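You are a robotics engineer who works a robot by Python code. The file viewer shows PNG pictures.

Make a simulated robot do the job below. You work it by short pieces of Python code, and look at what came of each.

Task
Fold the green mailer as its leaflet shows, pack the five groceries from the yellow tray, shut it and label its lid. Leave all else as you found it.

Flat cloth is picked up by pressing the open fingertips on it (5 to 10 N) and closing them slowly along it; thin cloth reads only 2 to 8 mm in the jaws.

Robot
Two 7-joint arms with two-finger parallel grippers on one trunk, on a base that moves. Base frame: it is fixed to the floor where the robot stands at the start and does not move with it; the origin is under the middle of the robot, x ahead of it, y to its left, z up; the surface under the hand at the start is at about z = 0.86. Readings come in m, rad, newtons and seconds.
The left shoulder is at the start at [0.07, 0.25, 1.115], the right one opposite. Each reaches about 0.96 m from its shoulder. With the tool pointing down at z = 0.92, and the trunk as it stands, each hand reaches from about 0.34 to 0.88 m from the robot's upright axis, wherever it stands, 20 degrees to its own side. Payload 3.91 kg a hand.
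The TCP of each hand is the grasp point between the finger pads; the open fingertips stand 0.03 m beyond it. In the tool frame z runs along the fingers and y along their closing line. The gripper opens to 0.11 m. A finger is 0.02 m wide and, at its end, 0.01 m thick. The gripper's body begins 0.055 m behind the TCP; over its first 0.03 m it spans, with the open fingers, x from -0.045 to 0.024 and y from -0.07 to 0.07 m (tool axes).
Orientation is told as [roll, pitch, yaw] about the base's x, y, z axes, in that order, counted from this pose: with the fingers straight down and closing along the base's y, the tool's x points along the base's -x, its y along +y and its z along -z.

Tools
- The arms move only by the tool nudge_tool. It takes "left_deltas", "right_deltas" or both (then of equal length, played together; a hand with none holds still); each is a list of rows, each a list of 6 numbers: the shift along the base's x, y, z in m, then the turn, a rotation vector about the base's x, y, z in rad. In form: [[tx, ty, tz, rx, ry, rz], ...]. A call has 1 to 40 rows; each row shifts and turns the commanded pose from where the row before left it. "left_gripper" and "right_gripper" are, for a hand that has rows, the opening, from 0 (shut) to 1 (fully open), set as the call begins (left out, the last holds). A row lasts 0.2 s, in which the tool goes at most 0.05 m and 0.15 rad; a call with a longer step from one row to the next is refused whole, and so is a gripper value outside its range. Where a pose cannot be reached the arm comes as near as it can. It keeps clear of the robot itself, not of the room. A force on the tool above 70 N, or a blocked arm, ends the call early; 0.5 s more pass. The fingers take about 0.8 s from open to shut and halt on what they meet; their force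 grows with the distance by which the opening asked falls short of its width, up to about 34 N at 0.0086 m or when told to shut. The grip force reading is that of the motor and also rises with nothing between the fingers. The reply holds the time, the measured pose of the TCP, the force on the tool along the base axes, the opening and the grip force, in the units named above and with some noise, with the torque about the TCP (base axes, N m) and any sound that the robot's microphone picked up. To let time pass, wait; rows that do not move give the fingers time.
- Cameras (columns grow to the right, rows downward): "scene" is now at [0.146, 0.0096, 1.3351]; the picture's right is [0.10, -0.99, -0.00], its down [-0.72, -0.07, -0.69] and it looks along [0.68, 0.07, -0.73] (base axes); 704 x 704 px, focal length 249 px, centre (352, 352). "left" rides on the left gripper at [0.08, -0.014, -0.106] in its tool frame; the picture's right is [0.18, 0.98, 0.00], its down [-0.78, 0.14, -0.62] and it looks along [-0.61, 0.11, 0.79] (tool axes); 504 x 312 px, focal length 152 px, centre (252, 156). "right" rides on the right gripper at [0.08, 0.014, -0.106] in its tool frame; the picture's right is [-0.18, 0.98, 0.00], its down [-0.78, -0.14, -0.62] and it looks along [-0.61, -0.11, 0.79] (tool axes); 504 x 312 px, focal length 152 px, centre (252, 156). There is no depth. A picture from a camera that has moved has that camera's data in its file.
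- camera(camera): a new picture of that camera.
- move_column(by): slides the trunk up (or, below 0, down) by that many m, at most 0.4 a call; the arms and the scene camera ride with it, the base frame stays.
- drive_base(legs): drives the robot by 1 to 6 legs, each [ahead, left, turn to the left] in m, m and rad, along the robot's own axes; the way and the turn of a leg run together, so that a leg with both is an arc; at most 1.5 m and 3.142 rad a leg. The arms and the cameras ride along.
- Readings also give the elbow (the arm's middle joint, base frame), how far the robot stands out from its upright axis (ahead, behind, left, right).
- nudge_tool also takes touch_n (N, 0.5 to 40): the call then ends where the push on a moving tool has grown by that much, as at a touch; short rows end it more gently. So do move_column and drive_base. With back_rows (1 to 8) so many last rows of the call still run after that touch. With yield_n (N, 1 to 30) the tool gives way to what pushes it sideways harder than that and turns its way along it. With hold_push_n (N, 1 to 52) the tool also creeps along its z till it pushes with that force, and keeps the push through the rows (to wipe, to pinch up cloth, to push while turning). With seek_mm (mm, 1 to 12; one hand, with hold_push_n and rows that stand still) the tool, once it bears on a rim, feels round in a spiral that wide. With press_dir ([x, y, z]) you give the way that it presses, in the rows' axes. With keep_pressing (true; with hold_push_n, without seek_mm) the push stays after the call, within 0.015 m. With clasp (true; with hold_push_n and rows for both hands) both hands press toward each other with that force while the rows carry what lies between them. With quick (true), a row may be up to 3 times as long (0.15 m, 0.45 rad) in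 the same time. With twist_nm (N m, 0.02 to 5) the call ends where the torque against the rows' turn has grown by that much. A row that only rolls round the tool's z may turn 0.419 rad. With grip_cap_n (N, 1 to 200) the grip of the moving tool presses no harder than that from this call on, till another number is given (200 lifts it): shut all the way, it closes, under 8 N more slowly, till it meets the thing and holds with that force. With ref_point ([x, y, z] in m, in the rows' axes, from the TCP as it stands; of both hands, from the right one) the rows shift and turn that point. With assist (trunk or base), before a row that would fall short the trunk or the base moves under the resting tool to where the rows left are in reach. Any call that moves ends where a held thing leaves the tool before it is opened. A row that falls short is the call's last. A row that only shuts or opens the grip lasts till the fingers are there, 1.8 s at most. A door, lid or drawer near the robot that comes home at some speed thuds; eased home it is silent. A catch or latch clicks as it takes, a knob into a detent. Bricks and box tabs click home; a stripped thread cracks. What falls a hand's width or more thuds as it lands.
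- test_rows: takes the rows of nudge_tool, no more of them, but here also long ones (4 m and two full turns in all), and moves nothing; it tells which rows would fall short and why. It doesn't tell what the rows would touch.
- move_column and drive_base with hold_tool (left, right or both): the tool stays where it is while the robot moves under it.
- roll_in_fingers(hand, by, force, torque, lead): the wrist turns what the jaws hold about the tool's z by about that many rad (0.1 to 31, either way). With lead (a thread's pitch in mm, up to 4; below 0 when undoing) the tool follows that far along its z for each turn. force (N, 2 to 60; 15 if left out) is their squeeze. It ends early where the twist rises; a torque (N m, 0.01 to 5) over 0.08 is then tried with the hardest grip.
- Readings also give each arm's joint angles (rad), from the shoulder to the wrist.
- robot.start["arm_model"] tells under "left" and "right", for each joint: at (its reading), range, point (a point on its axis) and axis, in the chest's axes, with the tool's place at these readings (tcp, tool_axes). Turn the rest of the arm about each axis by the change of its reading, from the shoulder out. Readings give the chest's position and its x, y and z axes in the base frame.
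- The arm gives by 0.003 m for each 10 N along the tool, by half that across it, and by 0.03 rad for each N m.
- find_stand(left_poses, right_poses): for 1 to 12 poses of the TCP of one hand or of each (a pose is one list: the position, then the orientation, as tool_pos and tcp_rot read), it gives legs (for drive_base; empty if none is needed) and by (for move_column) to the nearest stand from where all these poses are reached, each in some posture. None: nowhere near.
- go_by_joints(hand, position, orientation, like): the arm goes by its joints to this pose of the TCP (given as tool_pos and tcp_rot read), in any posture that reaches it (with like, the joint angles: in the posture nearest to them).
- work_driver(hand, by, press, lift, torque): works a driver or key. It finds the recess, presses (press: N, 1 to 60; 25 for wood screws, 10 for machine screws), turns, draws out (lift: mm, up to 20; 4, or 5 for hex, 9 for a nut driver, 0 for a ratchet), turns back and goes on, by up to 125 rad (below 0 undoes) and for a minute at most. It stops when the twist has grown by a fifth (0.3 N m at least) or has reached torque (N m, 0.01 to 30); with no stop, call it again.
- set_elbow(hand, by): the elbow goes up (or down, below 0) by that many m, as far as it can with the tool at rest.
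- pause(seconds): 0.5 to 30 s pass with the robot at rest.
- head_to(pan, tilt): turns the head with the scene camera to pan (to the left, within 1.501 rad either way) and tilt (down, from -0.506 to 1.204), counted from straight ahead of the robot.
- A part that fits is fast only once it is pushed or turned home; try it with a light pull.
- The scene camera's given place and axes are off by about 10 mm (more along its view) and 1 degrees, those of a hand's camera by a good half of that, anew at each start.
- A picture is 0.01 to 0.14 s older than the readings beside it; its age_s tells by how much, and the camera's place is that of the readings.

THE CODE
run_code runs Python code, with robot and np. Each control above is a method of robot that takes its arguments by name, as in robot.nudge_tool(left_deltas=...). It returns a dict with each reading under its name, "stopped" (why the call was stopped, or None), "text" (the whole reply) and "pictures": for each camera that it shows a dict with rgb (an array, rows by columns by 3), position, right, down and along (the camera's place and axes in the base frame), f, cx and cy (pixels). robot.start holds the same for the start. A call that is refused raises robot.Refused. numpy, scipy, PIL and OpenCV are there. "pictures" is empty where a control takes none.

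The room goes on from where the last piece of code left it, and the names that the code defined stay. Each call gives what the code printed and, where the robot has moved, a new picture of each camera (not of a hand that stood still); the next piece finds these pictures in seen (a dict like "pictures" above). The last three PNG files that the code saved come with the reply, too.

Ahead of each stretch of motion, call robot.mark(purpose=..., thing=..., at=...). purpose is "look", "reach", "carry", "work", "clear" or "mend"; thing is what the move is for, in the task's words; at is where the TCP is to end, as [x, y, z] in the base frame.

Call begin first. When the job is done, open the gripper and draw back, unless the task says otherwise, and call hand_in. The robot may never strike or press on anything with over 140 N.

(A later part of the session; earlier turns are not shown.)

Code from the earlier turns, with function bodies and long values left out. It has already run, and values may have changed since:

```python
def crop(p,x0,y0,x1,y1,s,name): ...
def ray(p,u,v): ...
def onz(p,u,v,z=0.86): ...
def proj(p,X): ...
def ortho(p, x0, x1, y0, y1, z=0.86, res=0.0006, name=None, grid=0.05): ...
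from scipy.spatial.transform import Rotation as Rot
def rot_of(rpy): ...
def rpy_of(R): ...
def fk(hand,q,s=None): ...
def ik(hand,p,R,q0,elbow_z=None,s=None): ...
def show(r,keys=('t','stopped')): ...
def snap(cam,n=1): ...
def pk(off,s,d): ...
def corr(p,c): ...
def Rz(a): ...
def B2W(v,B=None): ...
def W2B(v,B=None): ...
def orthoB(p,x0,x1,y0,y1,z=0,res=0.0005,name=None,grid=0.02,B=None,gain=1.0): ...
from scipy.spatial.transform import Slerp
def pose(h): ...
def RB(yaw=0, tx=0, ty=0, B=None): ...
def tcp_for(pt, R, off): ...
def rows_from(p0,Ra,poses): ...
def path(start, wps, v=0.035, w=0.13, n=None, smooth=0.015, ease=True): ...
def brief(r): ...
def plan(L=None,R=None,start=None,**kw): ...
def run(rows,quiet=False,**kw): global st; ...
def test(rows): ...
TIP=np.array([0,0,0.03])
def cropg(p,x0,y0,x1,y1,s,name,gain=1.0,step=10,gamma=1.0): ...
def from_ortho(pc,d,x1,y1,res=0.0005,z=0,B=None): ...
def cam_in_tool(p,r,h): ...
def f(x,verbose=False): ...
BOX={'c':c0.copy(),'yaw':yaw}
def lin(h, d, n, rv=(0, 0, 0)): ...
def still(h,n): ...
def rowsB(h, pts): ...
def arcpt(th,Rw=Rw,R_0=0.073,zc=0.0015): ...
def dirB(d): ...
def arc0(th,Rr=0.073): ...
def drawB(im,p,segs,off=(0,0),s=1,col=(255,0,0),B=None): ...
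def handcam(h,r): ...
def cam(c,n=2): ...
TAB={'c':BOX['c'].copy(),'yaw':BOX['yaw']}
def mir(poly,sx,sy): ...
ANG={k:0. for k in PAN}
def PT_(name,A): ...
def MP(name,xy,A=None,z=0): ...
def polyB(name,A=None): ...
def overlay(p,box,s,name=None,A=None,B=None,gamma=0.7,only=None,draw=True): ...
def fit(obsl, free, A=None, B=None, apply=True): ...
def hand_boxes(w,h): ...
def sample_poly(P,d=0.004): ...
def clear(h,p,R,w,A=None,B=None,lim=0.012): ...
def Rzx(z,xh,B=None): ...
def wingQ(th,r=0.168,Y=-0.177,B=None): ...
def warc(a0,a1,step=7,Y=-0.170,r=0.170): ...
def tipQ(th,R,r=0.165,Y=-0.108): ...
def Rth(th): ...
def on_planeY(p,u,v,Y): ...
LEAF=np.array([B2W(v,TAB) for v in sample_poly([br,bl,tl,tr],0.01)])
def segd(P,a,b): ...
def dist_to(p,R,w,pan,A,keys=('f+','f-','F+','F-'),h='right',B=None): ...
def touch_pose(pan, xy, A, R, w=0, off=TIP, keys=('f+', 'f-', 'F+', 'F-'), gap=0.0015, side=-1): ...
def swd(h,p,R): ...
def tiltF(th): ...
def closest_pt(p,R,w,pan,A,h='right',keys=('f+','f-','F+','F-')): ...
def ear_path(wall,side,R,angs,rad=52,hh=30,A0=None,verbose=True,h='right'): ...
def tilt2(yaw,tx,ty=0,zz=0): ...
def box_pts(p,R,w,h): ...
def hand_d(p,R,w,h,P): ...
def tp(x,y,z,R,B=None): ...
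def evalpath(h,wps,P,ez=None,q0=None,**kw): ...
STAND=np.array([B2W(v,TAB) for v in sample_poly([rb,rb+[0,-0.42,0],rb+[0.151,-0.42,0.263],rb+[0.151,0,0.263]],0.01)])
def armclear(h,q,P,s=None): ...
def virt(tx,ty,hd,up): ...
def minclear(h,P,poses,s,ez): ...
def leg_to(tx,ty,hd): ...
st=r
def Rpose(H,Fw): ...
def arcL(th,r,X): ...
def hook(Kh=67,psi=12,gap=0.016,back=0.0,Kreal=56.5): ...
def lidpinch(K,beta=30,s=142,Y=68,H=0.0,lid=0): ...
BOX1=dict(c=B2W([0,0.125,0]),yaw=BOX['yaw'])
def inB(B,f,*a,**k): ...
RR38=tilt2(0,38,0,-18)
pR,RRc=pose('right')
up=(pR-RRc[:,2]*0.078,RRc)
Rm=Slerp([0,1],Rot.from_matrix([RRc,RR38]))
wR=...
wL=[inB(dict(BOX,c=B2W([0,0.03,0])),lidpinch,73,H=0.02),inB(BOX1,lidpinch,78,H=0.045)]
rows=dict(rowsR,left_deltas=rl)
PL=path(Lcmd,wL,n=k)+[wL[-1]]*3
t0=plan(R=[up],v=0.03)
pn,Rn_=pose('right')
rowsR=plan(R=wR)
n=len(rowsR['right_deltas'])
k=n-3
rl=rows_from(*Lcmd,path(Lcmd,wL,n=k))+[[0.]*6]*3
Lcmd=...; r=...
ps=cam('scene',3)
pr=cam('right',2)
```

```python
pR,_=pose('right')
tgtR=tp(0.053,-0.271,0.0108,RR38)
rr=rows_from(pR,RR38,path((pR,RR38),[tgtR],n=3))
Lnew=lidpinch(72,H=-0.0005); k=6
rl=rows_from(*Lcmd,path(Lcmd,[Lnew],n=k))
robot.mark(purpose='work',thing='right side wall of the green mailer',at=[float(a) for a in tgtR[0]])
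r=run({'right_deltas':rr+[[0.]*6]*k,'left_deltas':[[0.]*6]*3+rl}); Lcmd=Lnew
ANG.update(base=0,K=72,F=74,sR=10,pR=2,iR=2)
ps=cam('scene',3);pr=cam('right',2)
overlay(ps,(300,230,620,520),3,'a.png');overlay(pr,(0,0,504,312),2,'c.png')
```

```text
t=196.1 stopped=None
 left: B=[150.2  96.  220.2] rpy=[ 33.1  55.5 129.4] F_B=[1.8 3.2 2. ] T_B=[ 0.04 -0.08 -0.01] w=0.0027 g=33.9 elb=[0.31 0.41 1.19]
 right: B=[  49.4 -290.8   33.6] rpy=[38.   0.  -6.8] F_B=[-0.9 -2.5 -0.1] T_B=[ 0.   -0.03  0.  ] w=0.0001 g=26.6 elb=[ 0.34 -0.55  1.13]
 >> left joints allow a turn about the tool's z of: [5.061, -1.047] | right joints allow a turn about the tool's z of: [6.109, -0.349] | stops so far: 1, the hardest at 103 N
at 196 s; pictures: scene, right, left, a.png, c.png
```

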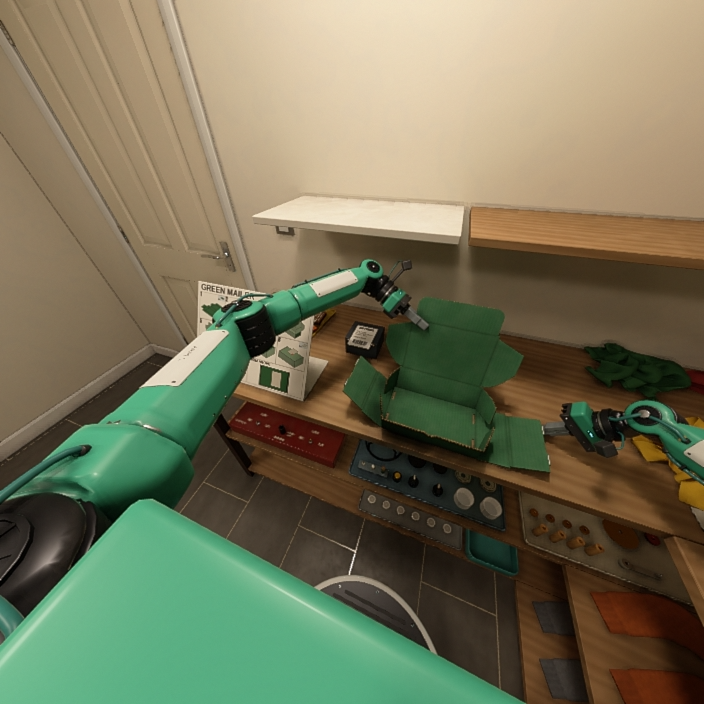

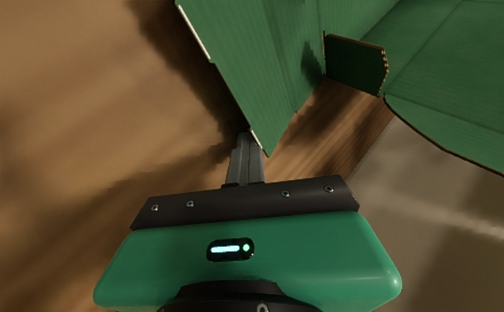

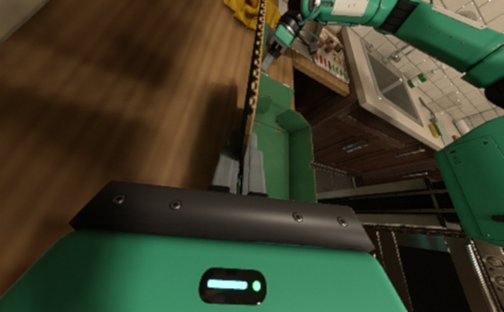

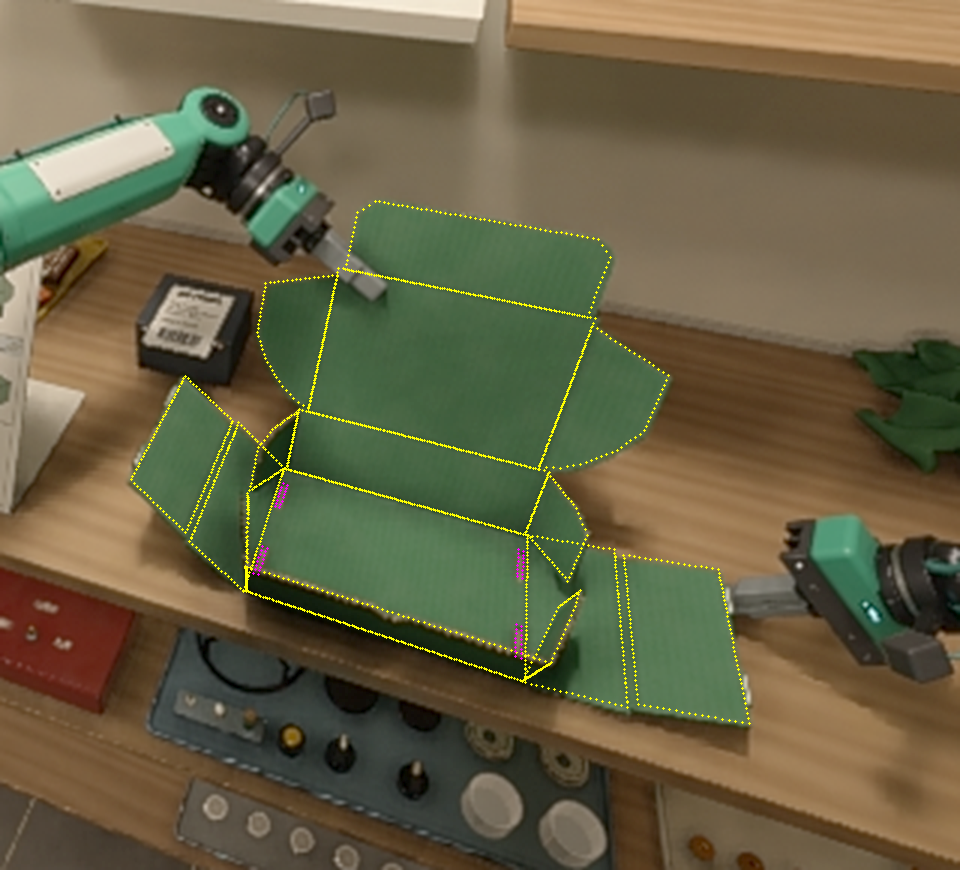

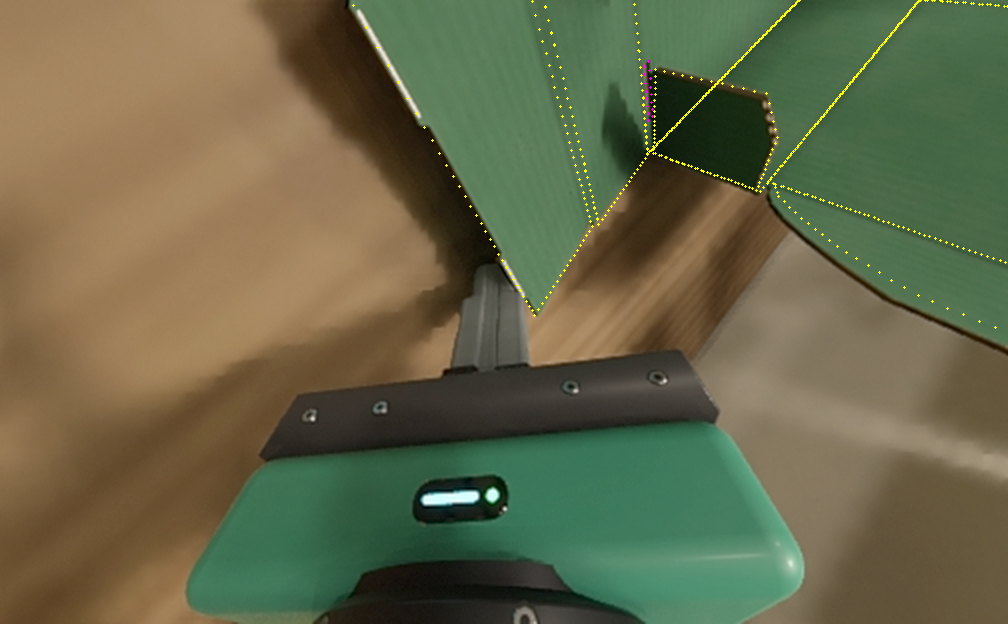

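```python
def rp(h,u,z,X,al,zz,ty):
    # hand h; tool point at closing offset ty (m, + = toward the box's inside) on the tip, placed at (X,u,z) mm
    sg=-1 if h=='right' else 1
    R=tilt2(0,-sg*al,0,zz); return tcp_for(B2W([X/1000,sg*u/1000,z/1000]),R,[0,-sg*ty,0.03]),R
def pol(th,r): return 123+r*np.cos(np.radians(th)),0.4+r*np.sin(np.radians(th))
w2=[rp('right',*pol(t,r_),X,38,zz,0.01) for t,r_,X,zz in((14,143,56,-18),(24,142,50,-18),(34,140,40,-17),(45,138,28,-15))]
W=0.056
w3=[rp('right',*pol(t,r_),X,al,zz,W/2+0.01) for t,r_,X,al,zz in((58,137,22,38,-14),(68,136,8,37,-11),(78,135,-3,36,-8),(87.5,134,-10,35,-5))]
w4=[rp('right',108,133,-10,35,-4,W/2+.01),rp('right',93,126,-10,34,-3,W/2+.01),rp('right',81,113,-10,32,-2,W/2+.01),rp('right',72,99,-10,27,-1,W/2+.01),
    rp('right',74,80,-10,18,0,W/2),rp('right',72.5,68,-10,11,0,W/2),rp('right',72,57,-10,5,0,W/2),rp('right',74,42,-10,0,0,W/2)]
for p,R in w3+w4:
    O=W2B(p+R@np.array([0,-W/2,0.03]))*1000; I=W2B(p+R@np.array([0,W/2,0.03]))*1000; print('O',O.round(1),'I',I.round(1))
evalpath('right',w2+w3+w4,STAND)
test(plan(R=w2+w3+w4))
for (p,R),th,K in zip(w2+w3,(14,24,34,45,58,68,78,87.5),(72,72,72,72,72,77,82,87)):
    print(th,clear('right',p,R,0 if th<50 else W,dict(ANG,sR=th,pR=0,iR=0,K=K,eKR=88,eFR=88),lim=0.012))
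for p,R in w4: print({k:v for k,v in clear('right',p,R,W,dict(ANG,sR=90,pR=90,iR=90,K=88,eKR=90,eFR=90),lim=0.02).items() if not k.endswith(('iR','pR','sR','eKR','eFR'))})
```

```text
O [   9.4 -246.1   75.9] I [  20.1 -203.2  110.4]
O [  -2.1 -225.7   86.8] I [   6.5 -181.8  120.5]
O [ -10.4 -203.9   93.7] I [  -4.1 -159.1  126.6]
O [ -14.7 -182.7   96.4] I [ -10.7 -137.   128.5]
O [ -13.8 -161.9   95.1] I [ -10.6 -116.2  127.3]
O [ -12.9 -147.6   89.1] I [ -10.4 -101.3  120.4]
O [ -12.  -136.9   78. ] I [-10.3 -89.5 107.7]
O [ -11.  -130.8   69. ] I [-10.2 -80.9  94.5]
O [ -10.  -127.3   62.7] I [-10. -74.  80.]
O [ -10.  -127.5   57.3] I [-10.  -72.5  68. ]
O [ -10.  -127.8   52.1] I [-10. -72.  57.]
O [ -10. -130.   42.] I [-10. -74.  42.]
ez None min upper/fore/hand [0.116 0.057 0.133] elbow z 1.13 1.18 q5 -1.76 -1.29 q6 0.96 1.44 q7 -2.58 -2.03 err 0.0
{'right_deltas': 13} every row is in reach
14 {'f+:iR': -5, 'f-:iR': 0}
24 {'f+:iR': -5, 'f-:iR': 1, 'F+:iR': 12, 'F-:iR': 12}
34 {'f+:iR': -5, 'f-:iR': 3, 'F+:iR': 9, 'F-:iR': 9}
45 {'f+:iR': -3, 'f-:iR': 5, 'F+:iR': 7, 'F-:iR': 8}
58 {'f+:iR': -2, 'F+:iR': 6}
68 {'f+:iR': -1, 'F+:iR': 6}
78 {'f+:iR': -1, 'F+:iR': 7}
87.5 {'f+:iR': 0, 'F+:iR': 9}
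{}
{}
{'house:wR': 17}
{'house:wR': 15}
{'house:wR': 13, 'wrist:wR': 17}
{'house:wR': 13, 'wrist:wR': 17}
{'house:wR': 13}
{'house:wR': 13}
at 196 s; pictures: scene
```

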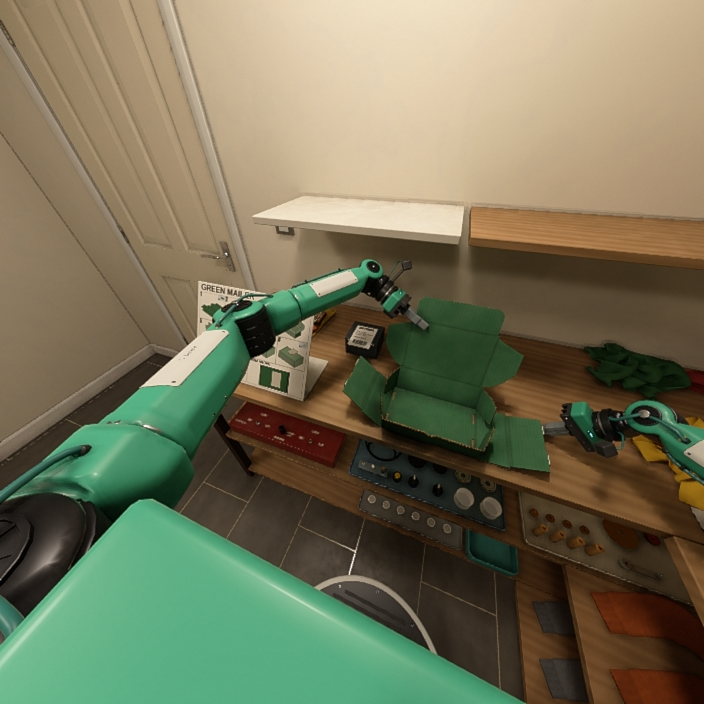

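```python
r=run(plan(R=w2,v=0.017,smooth=0.005))
Rcmd=w2[-1]
P3=path(Rcmd,w3,v=0.016,smooth=0.005); n=len(P3)
rr=[[0.]*6]*2+rows_from(*Rcmd,P3)
Ks=np.interp(np.arange(1,n+3),[0,4,n+2],[72,72,86]); Hs=np.interp(Ks,[72,80,86],[-0.0005,-0.0005,-0.0012])
PL=[lidpinch(K,H=H) for K,H in zip(Ks,Hs)]
if r['stopped'] is None and abs(np.array(r['right_ft_force'])).max()<5:
    r=run({'right_deltas':rr,'left_deltas':rows_from(*Lcmd,PL)},right_gripper=W/0.11); Lcmd=PL[-1]; Rcmd=w3[-1]
    ANG.update(K=86,sR=87,pR=1.5,iR=1.5,eKR=88,eFR=87,eKL=80)
ps=cam('scene',3);pr=cam('right',2);pl=cam('left',2)
overlay(ps,(300,230,620,520),3,'a.png');overlay(pr,(0,0,504,312),2,'c.png');overlay(pl,(0,0,504,312),2,'b.png')
```

```text
t=197.8 stopped=None
 left: B=[150.1  95.2 218.4] rpy=[ 34.1  55.5 129.6] F_B=[-0.5  1.1  0.6] T_B=[-0.14  0.22 -0.4 ] w=0.0027 g=34.1 elb=[0.31 0.41 1.19]
 right: B=[  19.1 -244.1  115.2] rpy=[37.8 -0.1 -4. ] F_B=[ 1.2 -0.8 -1.1] T_B=[-0.02 -0.01 -0.01] w=0.0001 g=26.5 elb=[ 0.34 -0.56  1.16]
 >> right joints allow a turn about the tool's z of: [5.934, -0.524] | stops so far: 1, the hardest at 103 N
t=200.7 stopped=None
 left: B=[ 95.3  95.4 229.8] rpy=[  8.8  60.  108.6] F_B=[-0.8  0.4  1.1] T_B=[-0.09  0.18 -0.16] w=0.0027 g=34.0 elb=[0.26 0.48 1.18]
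 right: B=[ -14.6 -176.   137.8] rpy=[35.1  0.1  6.2] F_B=[-0.1 -1.6  0.4] T_B=[ 0.01 -0.02 -0.05] w=0.0561 g=0.1 elb=[ 0.36 -0.54  1.16]
 >> left joints allow a turn about the tool's z of: [5.236, -1.222] | right joints allow a turn about the tool's z of: [5.411, -0.524] | stops so far: 1, the hardest at 103 N
at 201 s; pictures: scene, right, left, a.png, c.png, b.png
```

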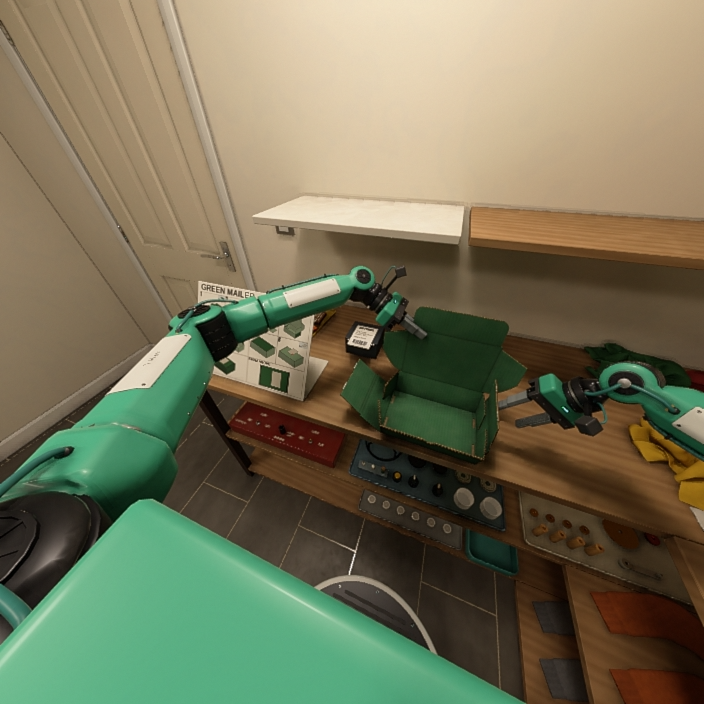

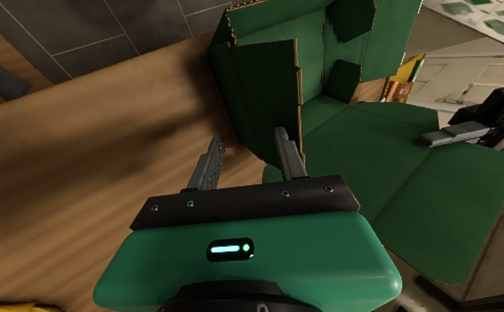

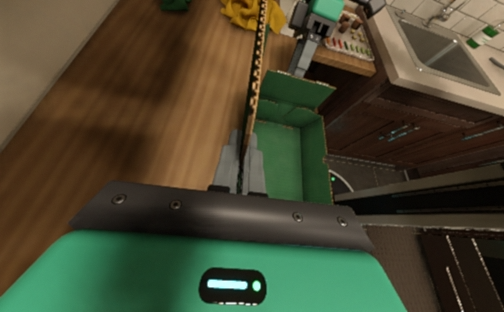

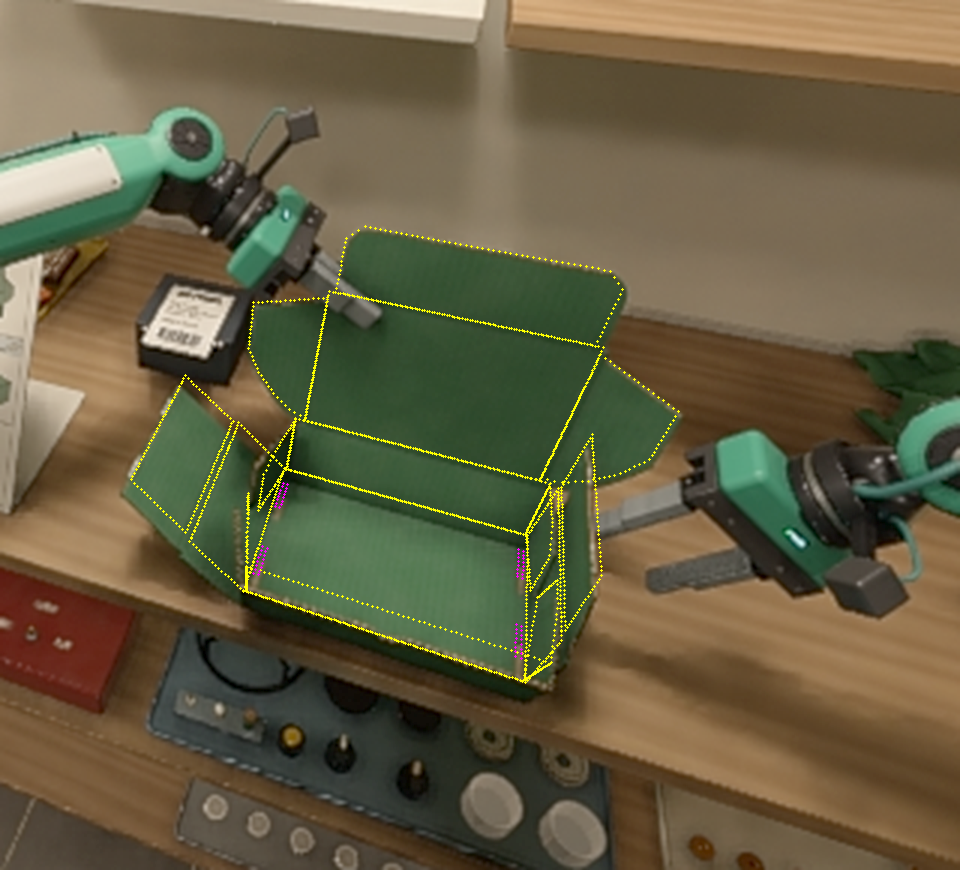

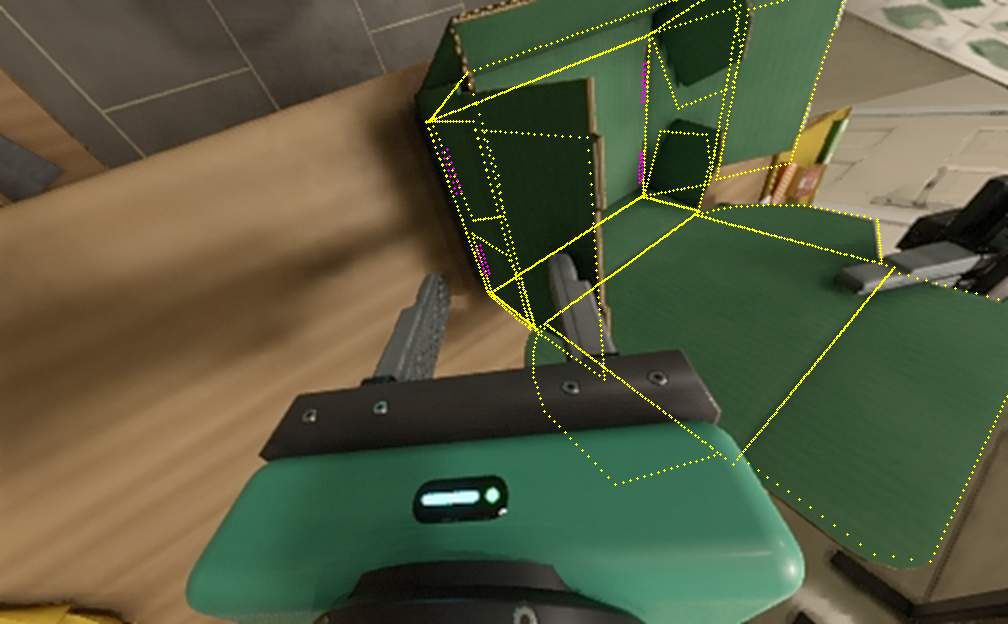

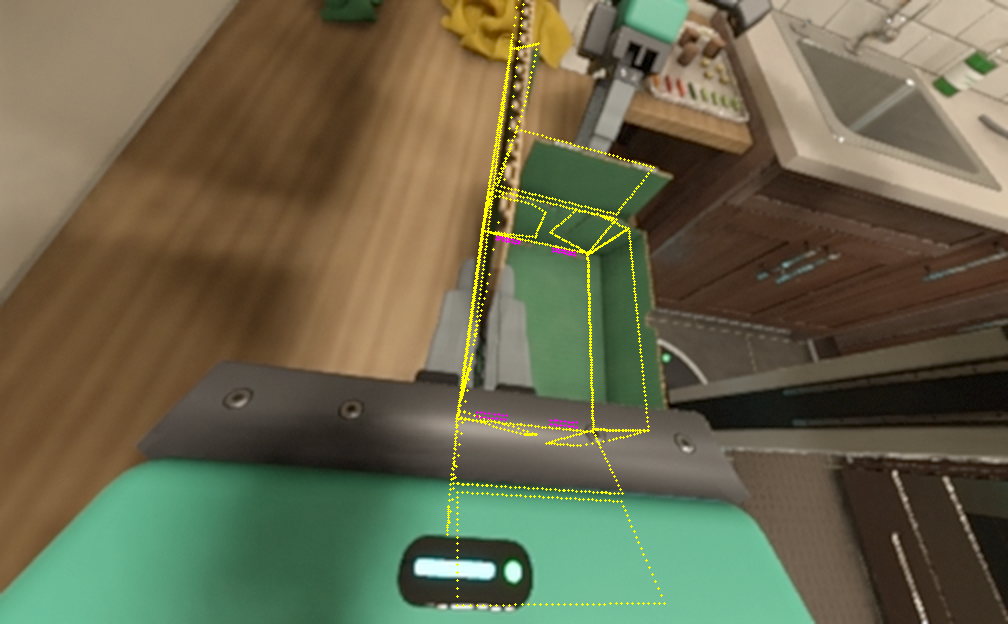

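```python
cropg(ps,335,355,535,475,5,'a.png',gamma=0.6)
cropg(pr,190,0,390,180,5,'b.png',gamma=0.55)
cropg(pl,230,50,360,220,6,'c.png',gamma=0.6)
```

```text
at 201 s; pictures: a.png, b.png, c.png
```

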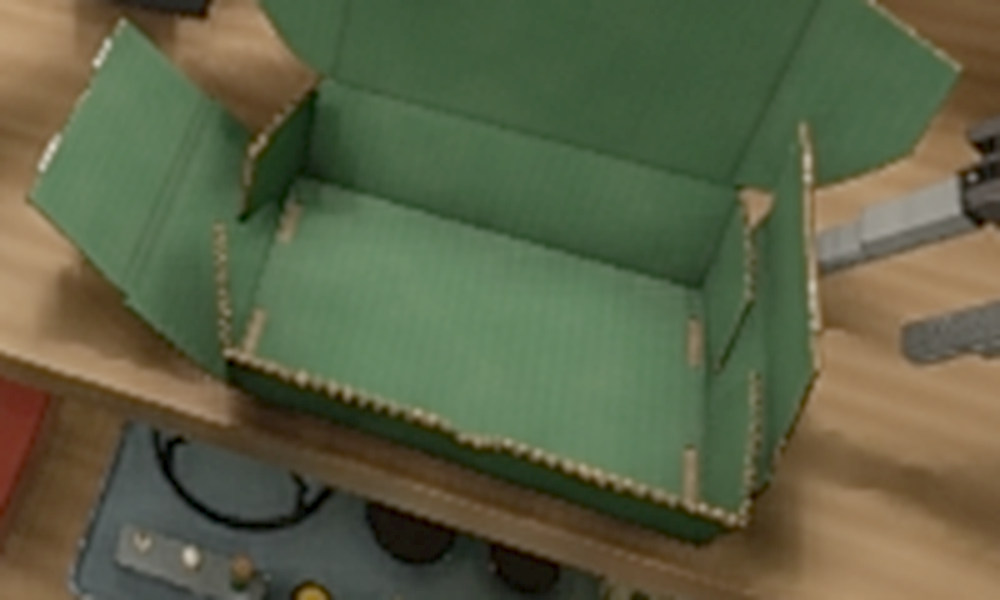

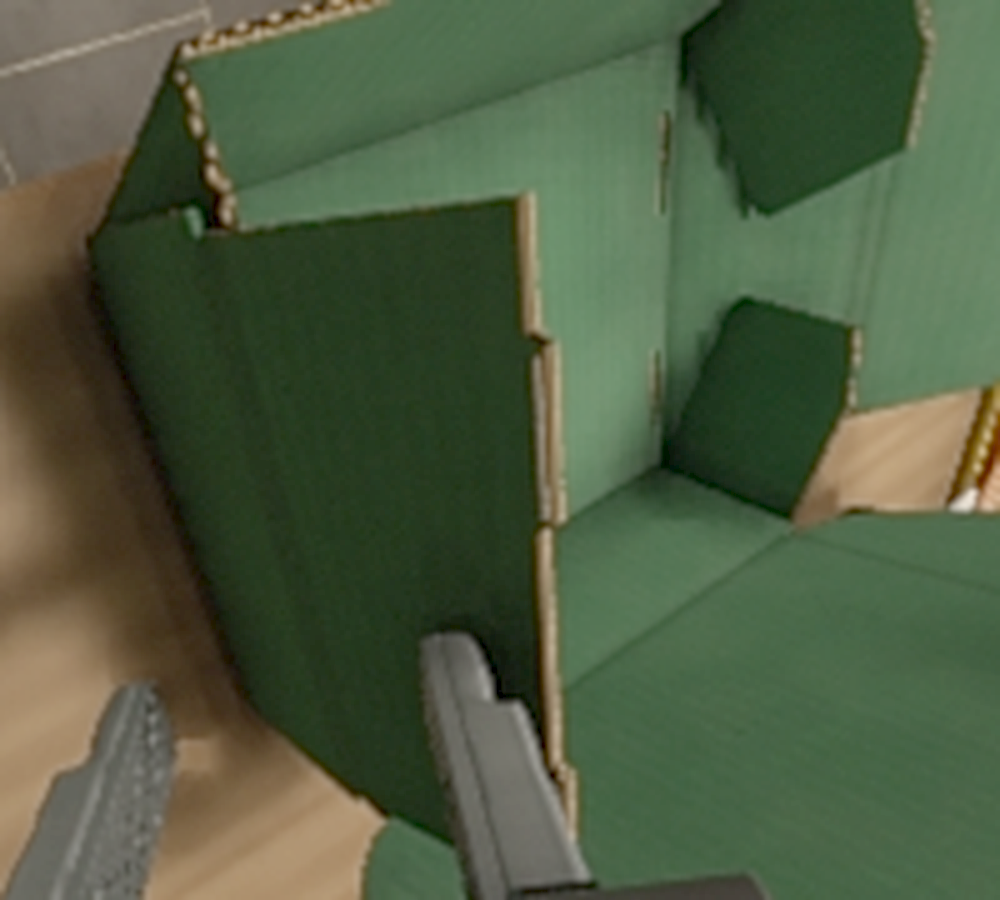

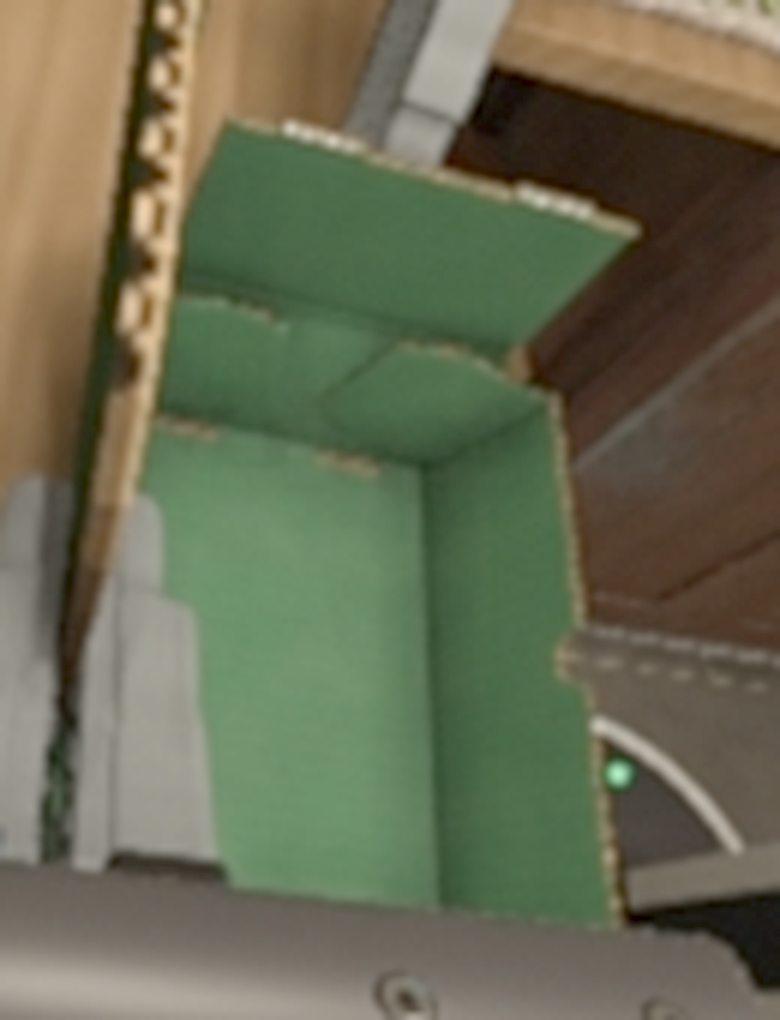

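```python
obs=[(ps,(335,355),5,[('base',(79,120.5),(303,175)),('base',(79,-120.5),(703,286)),('K',(153,120.5),(316,85)),('K',(153,-120.5),(742,187)),('F',(-152.5,120.5),(228,352)),('F',(-152.5,-120.5),(742,518)),('iL',(72.5,277.5),(124,18)),('iL',(-72.5,277.5),(30,198)),('wR',(279,-177),(960,68)),('iR',(72.5,-277.5),(803,122)),('iR',(-72.5,-277.5),(818,365)),('base',(42,-117),(696,343)),('base',(-42,-117),(691,476)),('base',(42,117),(290,222)),('base',(-42,117),(254,332))]),
 (pr,(190,0),5,[('F',(-152.5,-120.5),(183,50)),('iR',(-72.5,-277.5),(527,194)),('base',(79,120.5),(663,467)),('base',(-79,120.5),(680,38)),('K',(153,120.5),(795,522)),('base',(-79,-123),(95,240))]),
 (pl,(230,50),6,[('iR',(72.5,-277.5),(228,122)),('iR',(-72.5,-277.5),(640,228)),('F',(-152.5,-120.5),(553,395)),('base',(-79,-120.5),(426,465)),('base',(-42,-117),(350,463))])]
A_,B_=fit(obs,['K','lid','F','sL','sR','wR','pose'],apply=False)
print((W2B(B_['c'])*1000).round(1),np.degrees(B_['yaw']-BOX['yaw']))
```

```text
res [-0.9 -0.  -0.3  0.7  0.4 -1.3  0.4  0.6 -0.7 -0.4  0.3  0.6  0.1  0.2 -0.  -0.2 -0.  -0.   0.6 -0.1  0.2 -0.1 -0.5 -0.7 -0.3 -0.6 -0.1 -0.4 -0.3 -0.1 -0.1
  0.   1.2 -0.6 -1.7 -0.9 -1.6 -0.8  0.1 -0.2 -0.8 -0.9 -1.  -2.2 -2.1 -0.8 -1.   0.3 -1.8  1.1 -0.7 -0.1]
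{'K': np.float64(76.6), 'lid': np.float64(9.5), 'F': np.float64(71.5), 'sL': np.float64(42.0), 'sR': np.float64(88.6), 'wR': np.float64(17.2)} pose in table frame [-77.1  38.8   0. ] -1.35
[-16.2  -0.5   0. ] -0.3542263963580538
at 201 s; pictures: none, as the robot has not moved
```

```python
ANG.update(A_); BOX.update(B_); ANG.update(pR=0,iR=0)
robot.mark(purpose='work',thing='back wall of the green mailer',at=[float(a) for a in pose('left')[0]+Rz(BOX['yaw'])@np.array([-0.016,0,0.002])])
r=run(still('left',3),hold_push_n=10,press_dir=[0,0,-1]); print(r['left_mean force'])
K0=ANG['K']; Ks=np.linspace(K0,89.5,5)[1:]
pts=[[0.074*(np.cos(np.radians(K))-np.cos(np.radians(K0))),0,0.074*(np.sin(np.radians(K))-np.sin(np.radians(K0)))] for K in Ks]
rows=rowsB('left',pts); rows['left_deltas']+=[[0.]*6]*2
r=run(rows); print(r['left_mean force'])
ANG.update(K=89.5,lid=-3.5)
ps=cam('scene',3);pr=cam('right',2);pl=cam('left',2)
overlay(ps,(335,355,535,485),5,'a.png');overlay(pr,(190,0,390,180),5,'b.png',gamma=0.55);cropg(pl,230,50,360,220,6,'c.png',gamma=0.6)
```

```text
t=201.6 stopped=None
 left: B=[111.3  96.9 228.3] rpy=[  8.7  60.3 108.3] F_B=[0.8 2.3 9.9] T_B=[-0.24  0.21 -0.23] w=0.0027 g=34.4 elb=[0.26 0.48 1.18]
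 right: B=[   3.  -173.9  137.5] rpy=[35.1  0.   6.2] F_B=[ 1.  -0.7  1.1] T_B=[0.03 0.   0.  ] w=0.0561 g=0.1 elb=[ 0.36 -0.54  1.16]
 >> left joints allow a turn about the tool's z of: [5.061, -1.222] | stops so far: 1, the hardest at 103 N
[-0.41, 0.85, 5.25]
t=203.1 stopped=None
 left: B=[ 94.2  95.8 227.8] rpy=[  6.8  60.3 107. ] F_B=[ 2.8  2.  10.4] T_B=[-0.   -0.27 -0.09] w=0.0025 g=33.9 elb=[0.25 0.49 1.18]
 right: B=[   3.1 -173.9  137.1] rpy=[35.1  0.1  6.2] F_B=[-0.2 -1.1  0.9] T_B=[ 0.06 -0.03  0.04] w=0.0561 g=0.0 elb=[ 0.36 -0.54  1.16]
 >> left joints allow a turn about the tool's z of: [5.236, -1.222] | stops so far: 1, the hardest at 103 N
[2.33, 1.82, 9.6]
at 203 s; pictures: scene, left, a.png, b.png, c.png
```

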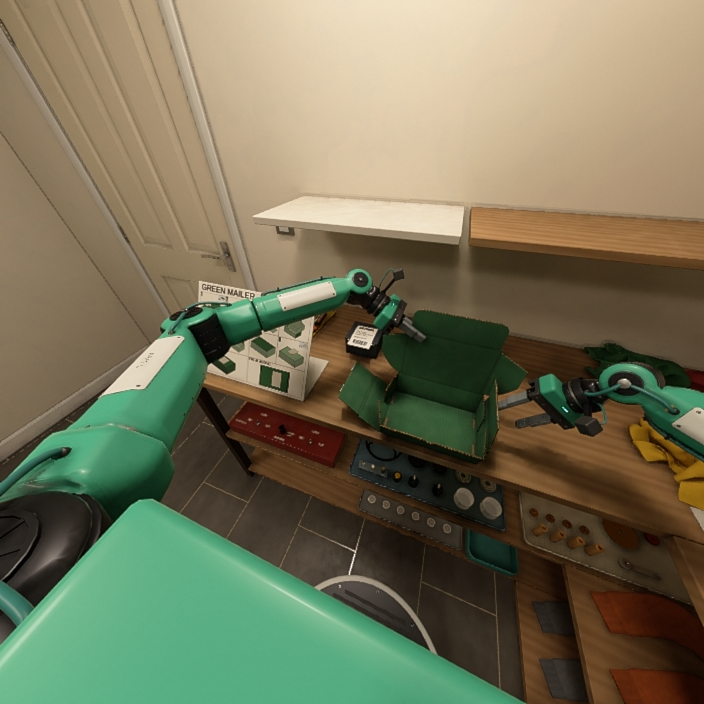

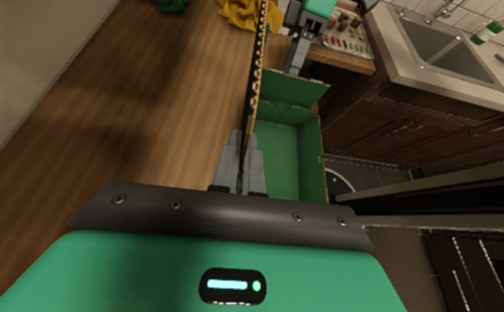

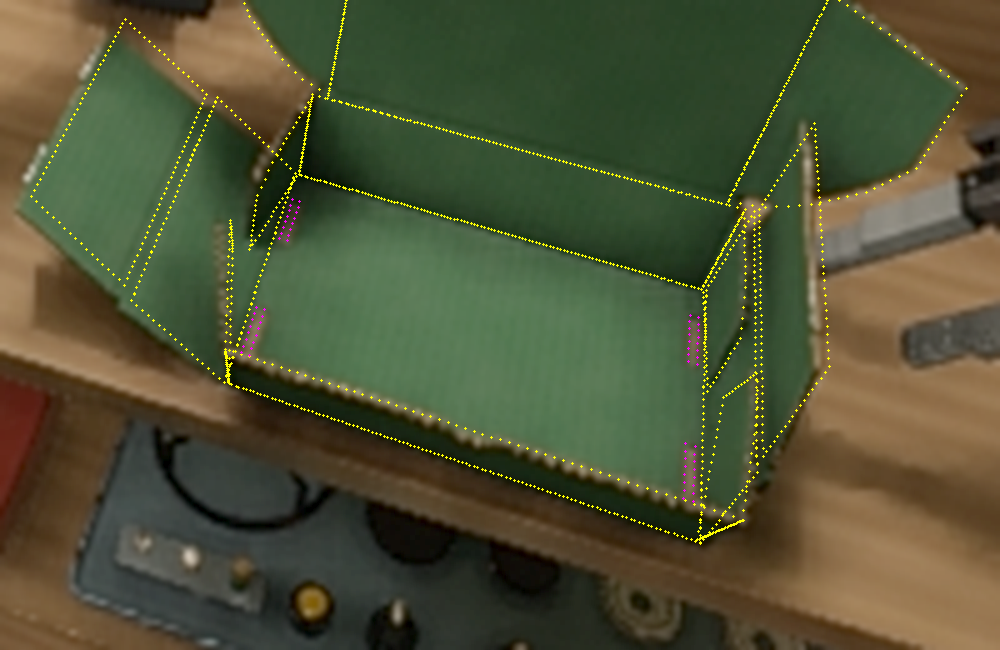

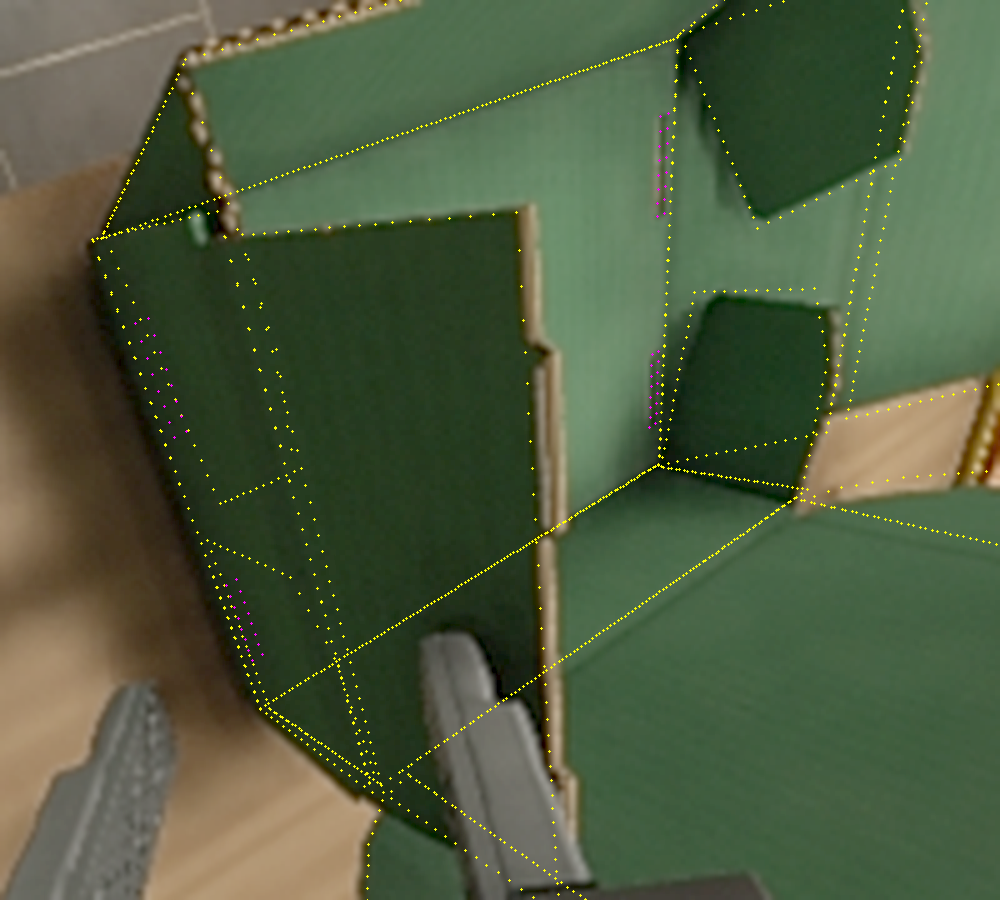

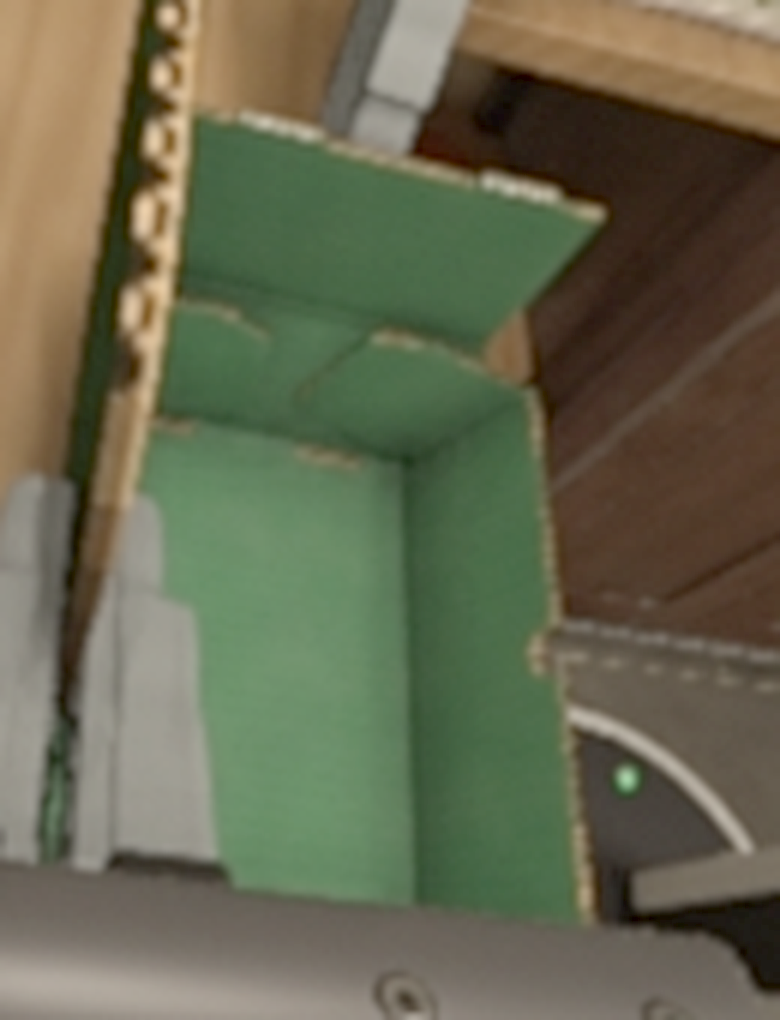

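```python
ANG.update(K=86.5,lid=0,sL=38)
XR=-8
w4a=[rp('right',110,133,2,35,-4,W/2+.01),rp('right',94,126,-3,34,-3,W/2+.01),rp('right',80,114,-6,31,-2,W/2+.01),rp('right',68,98.5,XR,24,0,W/2+.01)]
rows=plan(R=w4a,v=0.011,smooth=0.004); rows['right_deltas']+=[[0.]*6]*2; print(len(rows['right_deltas']))
robot.mark(purpose='work',thing='right inner wall of the green mailer',at=[float(a) for a in w4a[-1][0]])
r=run(rows); print(r['right_mean force'],r['left_mean force']); Rcmd=w4a[-1]
ANG.update(sR=90,pR=66,iR=3)
ps=cam('scene',3);pr=cam('right',2);pl=cam('left',2)
overlay(ps,(335,355,535,485),5,'a.png');cropg(pr,150,0,400,200,4,'b.png',gamma=0.55);cropg(pl,230,50,360,220,6,'c.png',gamma=0.6)
```

```text
10
t=205.2 stopped=None
 left: B=[ 94.1  95.6 227.8] rpy=[  7.2  60.2 106.9] F_B=[3.1 1.9 9.9] T_B=[-0.07 -0.22 -0.33] w=0.0025 g=33.9 elb=[0.25 0.49 1.18]
 right: B=[  -9.7 -115.5  112.3] rpy=[24.3 -0.3 10.8] F_B=[ 1.9 -1.8  3.4] T_B=[ 0.1  -0.02 -0.09] w=0.0561 g=0.0 elb=[ 0.4  -0.49  1.17]
 >> right joints allow a turn about the tool's z of: [5.061, -0.698] | stops so far: 1, the hardest at 103 N
[2.54, -1.65, 2.82] [1.77, 1.96, 9.49]
at 205 s; pictures: scene, right, a.png, b.png, c.png
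```

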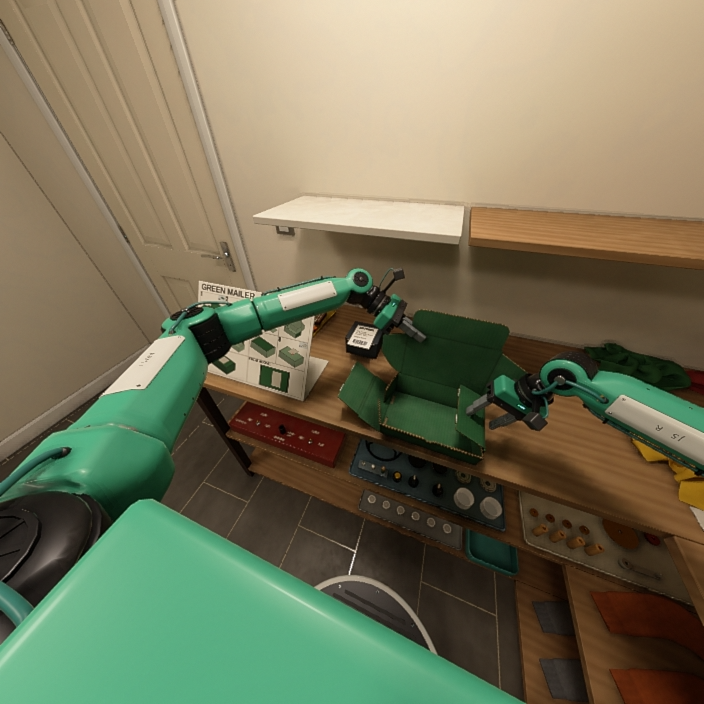

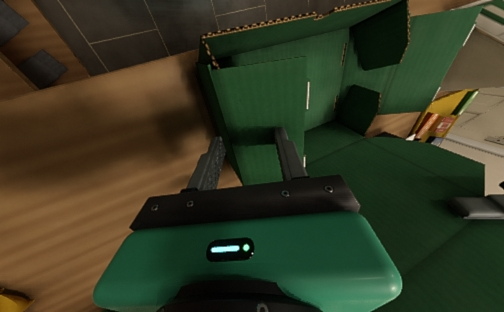

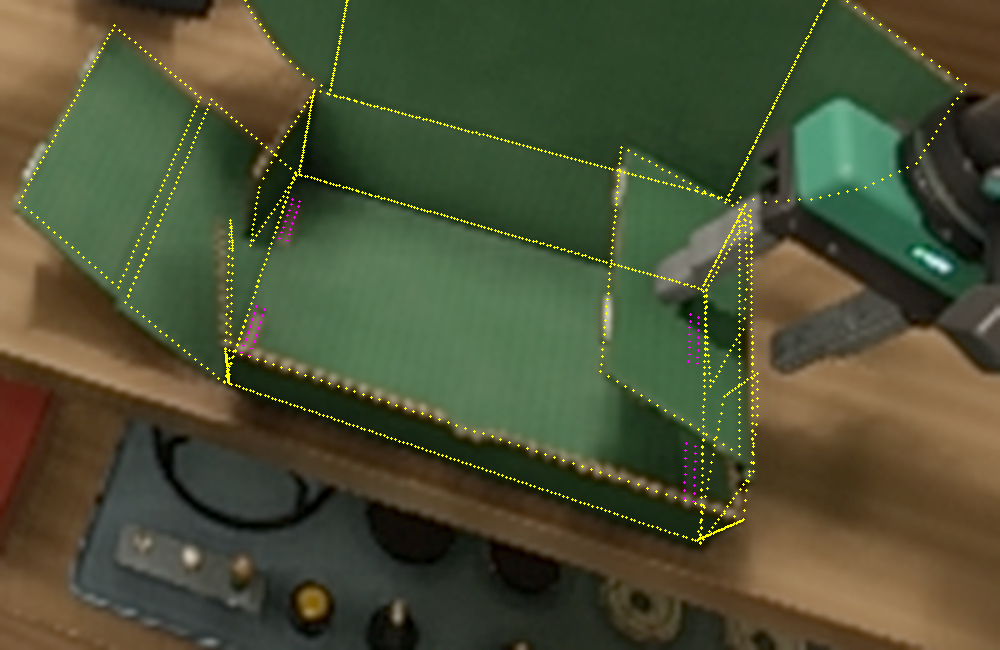

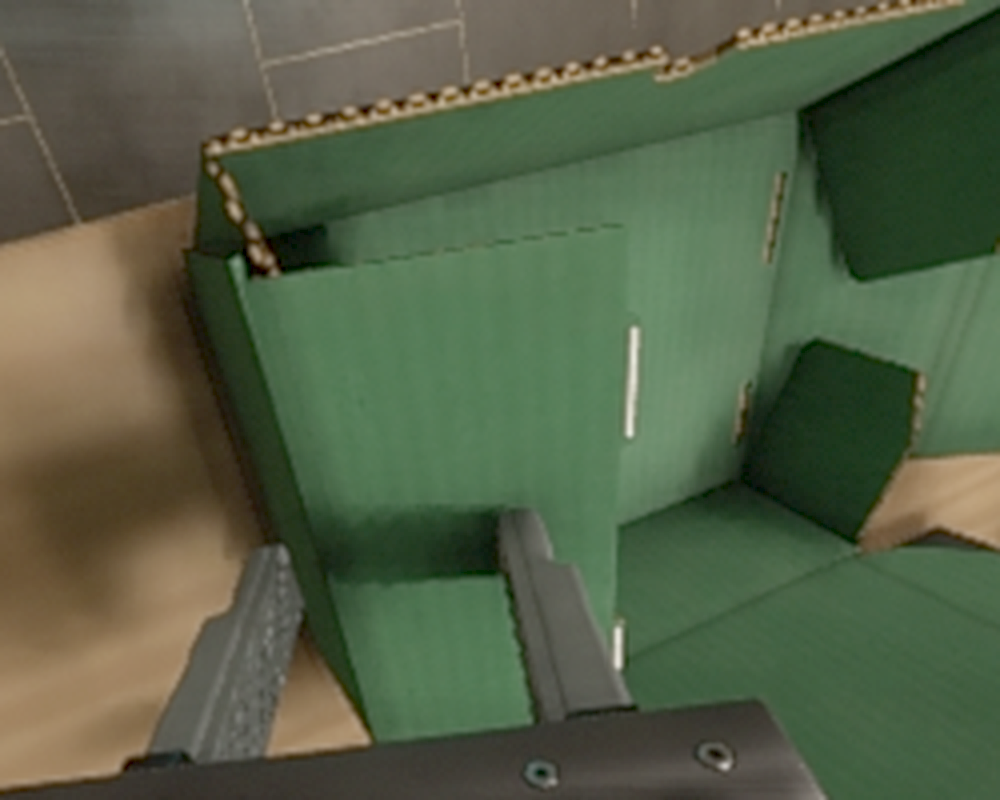

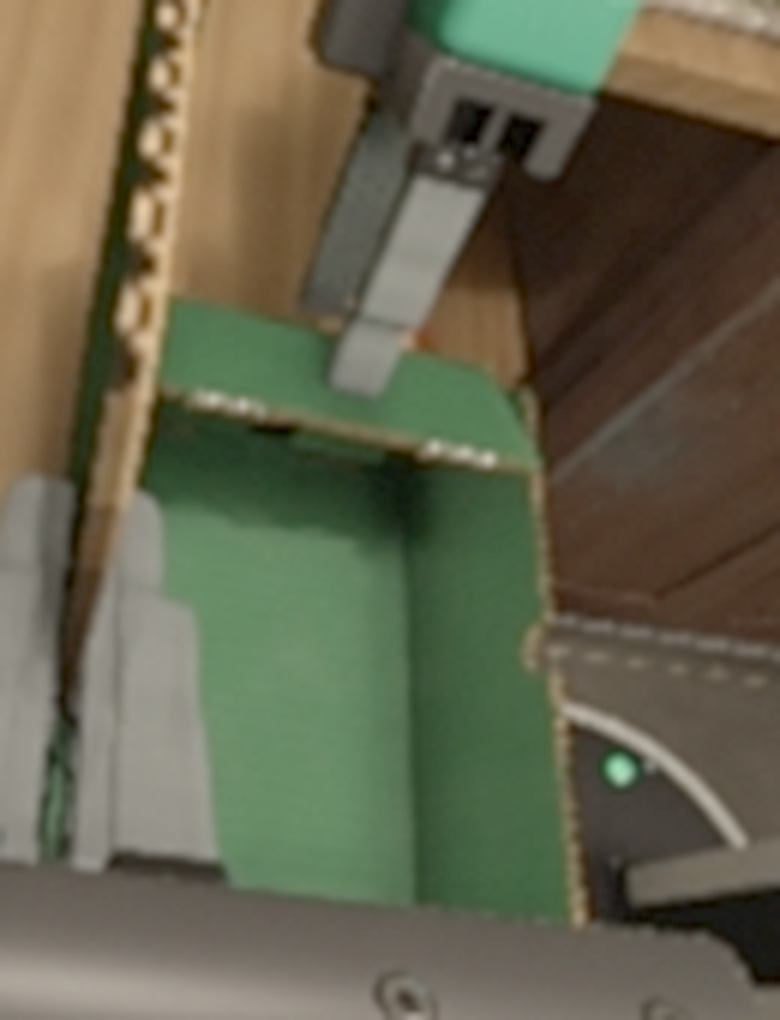

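```python
tg=rp('right',74,80,XR,18,0,W/2)
rows={'right_deltas':rows_from(*Rcmd,path(Rcmd,[tg],n=9,ease=False))}
r=run(rows,touch_n=4.0)
print('pad corner',(W2B(pose('right')[0]+pose('right')[1]@np.array([0,W/2,0.03]))*1000).round(1))
ANG.update(sR=90,pR=78,iR=6)
ps=cam('scene',3);pr=cam('right',2);pl=cam('left',2)
overlay(ps,(335,355,535,485),5,'a.png');cropg(pr,150,0,400,200,4,'b.png',gamma=0.55);cropg(pl,230,50,360,220,6,'c.png',gamma=0.6)
```

```text
t=206.9 stopped=stopped in row 5 (right hand): the force on the tool changed by as much as was asked; the commanded pose now lies on the row's line, as far along as the tool got
 left: B=[ 94.3  95.8 227.8] rpy=[  6.8  60.3 106.5] F_B=[0.7 1.3 0.3] T_B=[ 0.02 -0.09 -0.1 ] w=0.0025 g=34.0 elb=[0.25 0.49 1.18]
 right: B=[  -9.5 -114.8  111.6] rpy=[21.9 -0.2 10.9] F_B=[-1.  -1.6  3.4] T_B=[0.07 0.01 0.05] w=0.056 g=0.0 elb=[ 0.41 -0.48  1.17]
 >> right joints allow a turn about the tool's z of: [5.061, -0.698] | stops so far: 1, the hardest at 103 N | stopped in row 5 (right hand): the force on the tool changed by as much as was asked; the commanded pose now lies on the row's line, as far along as the tool got
pad corner [ -9.4 -77.6  94.3]
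at 207 s; pictures: scene, a.png, b.png, c.png
```

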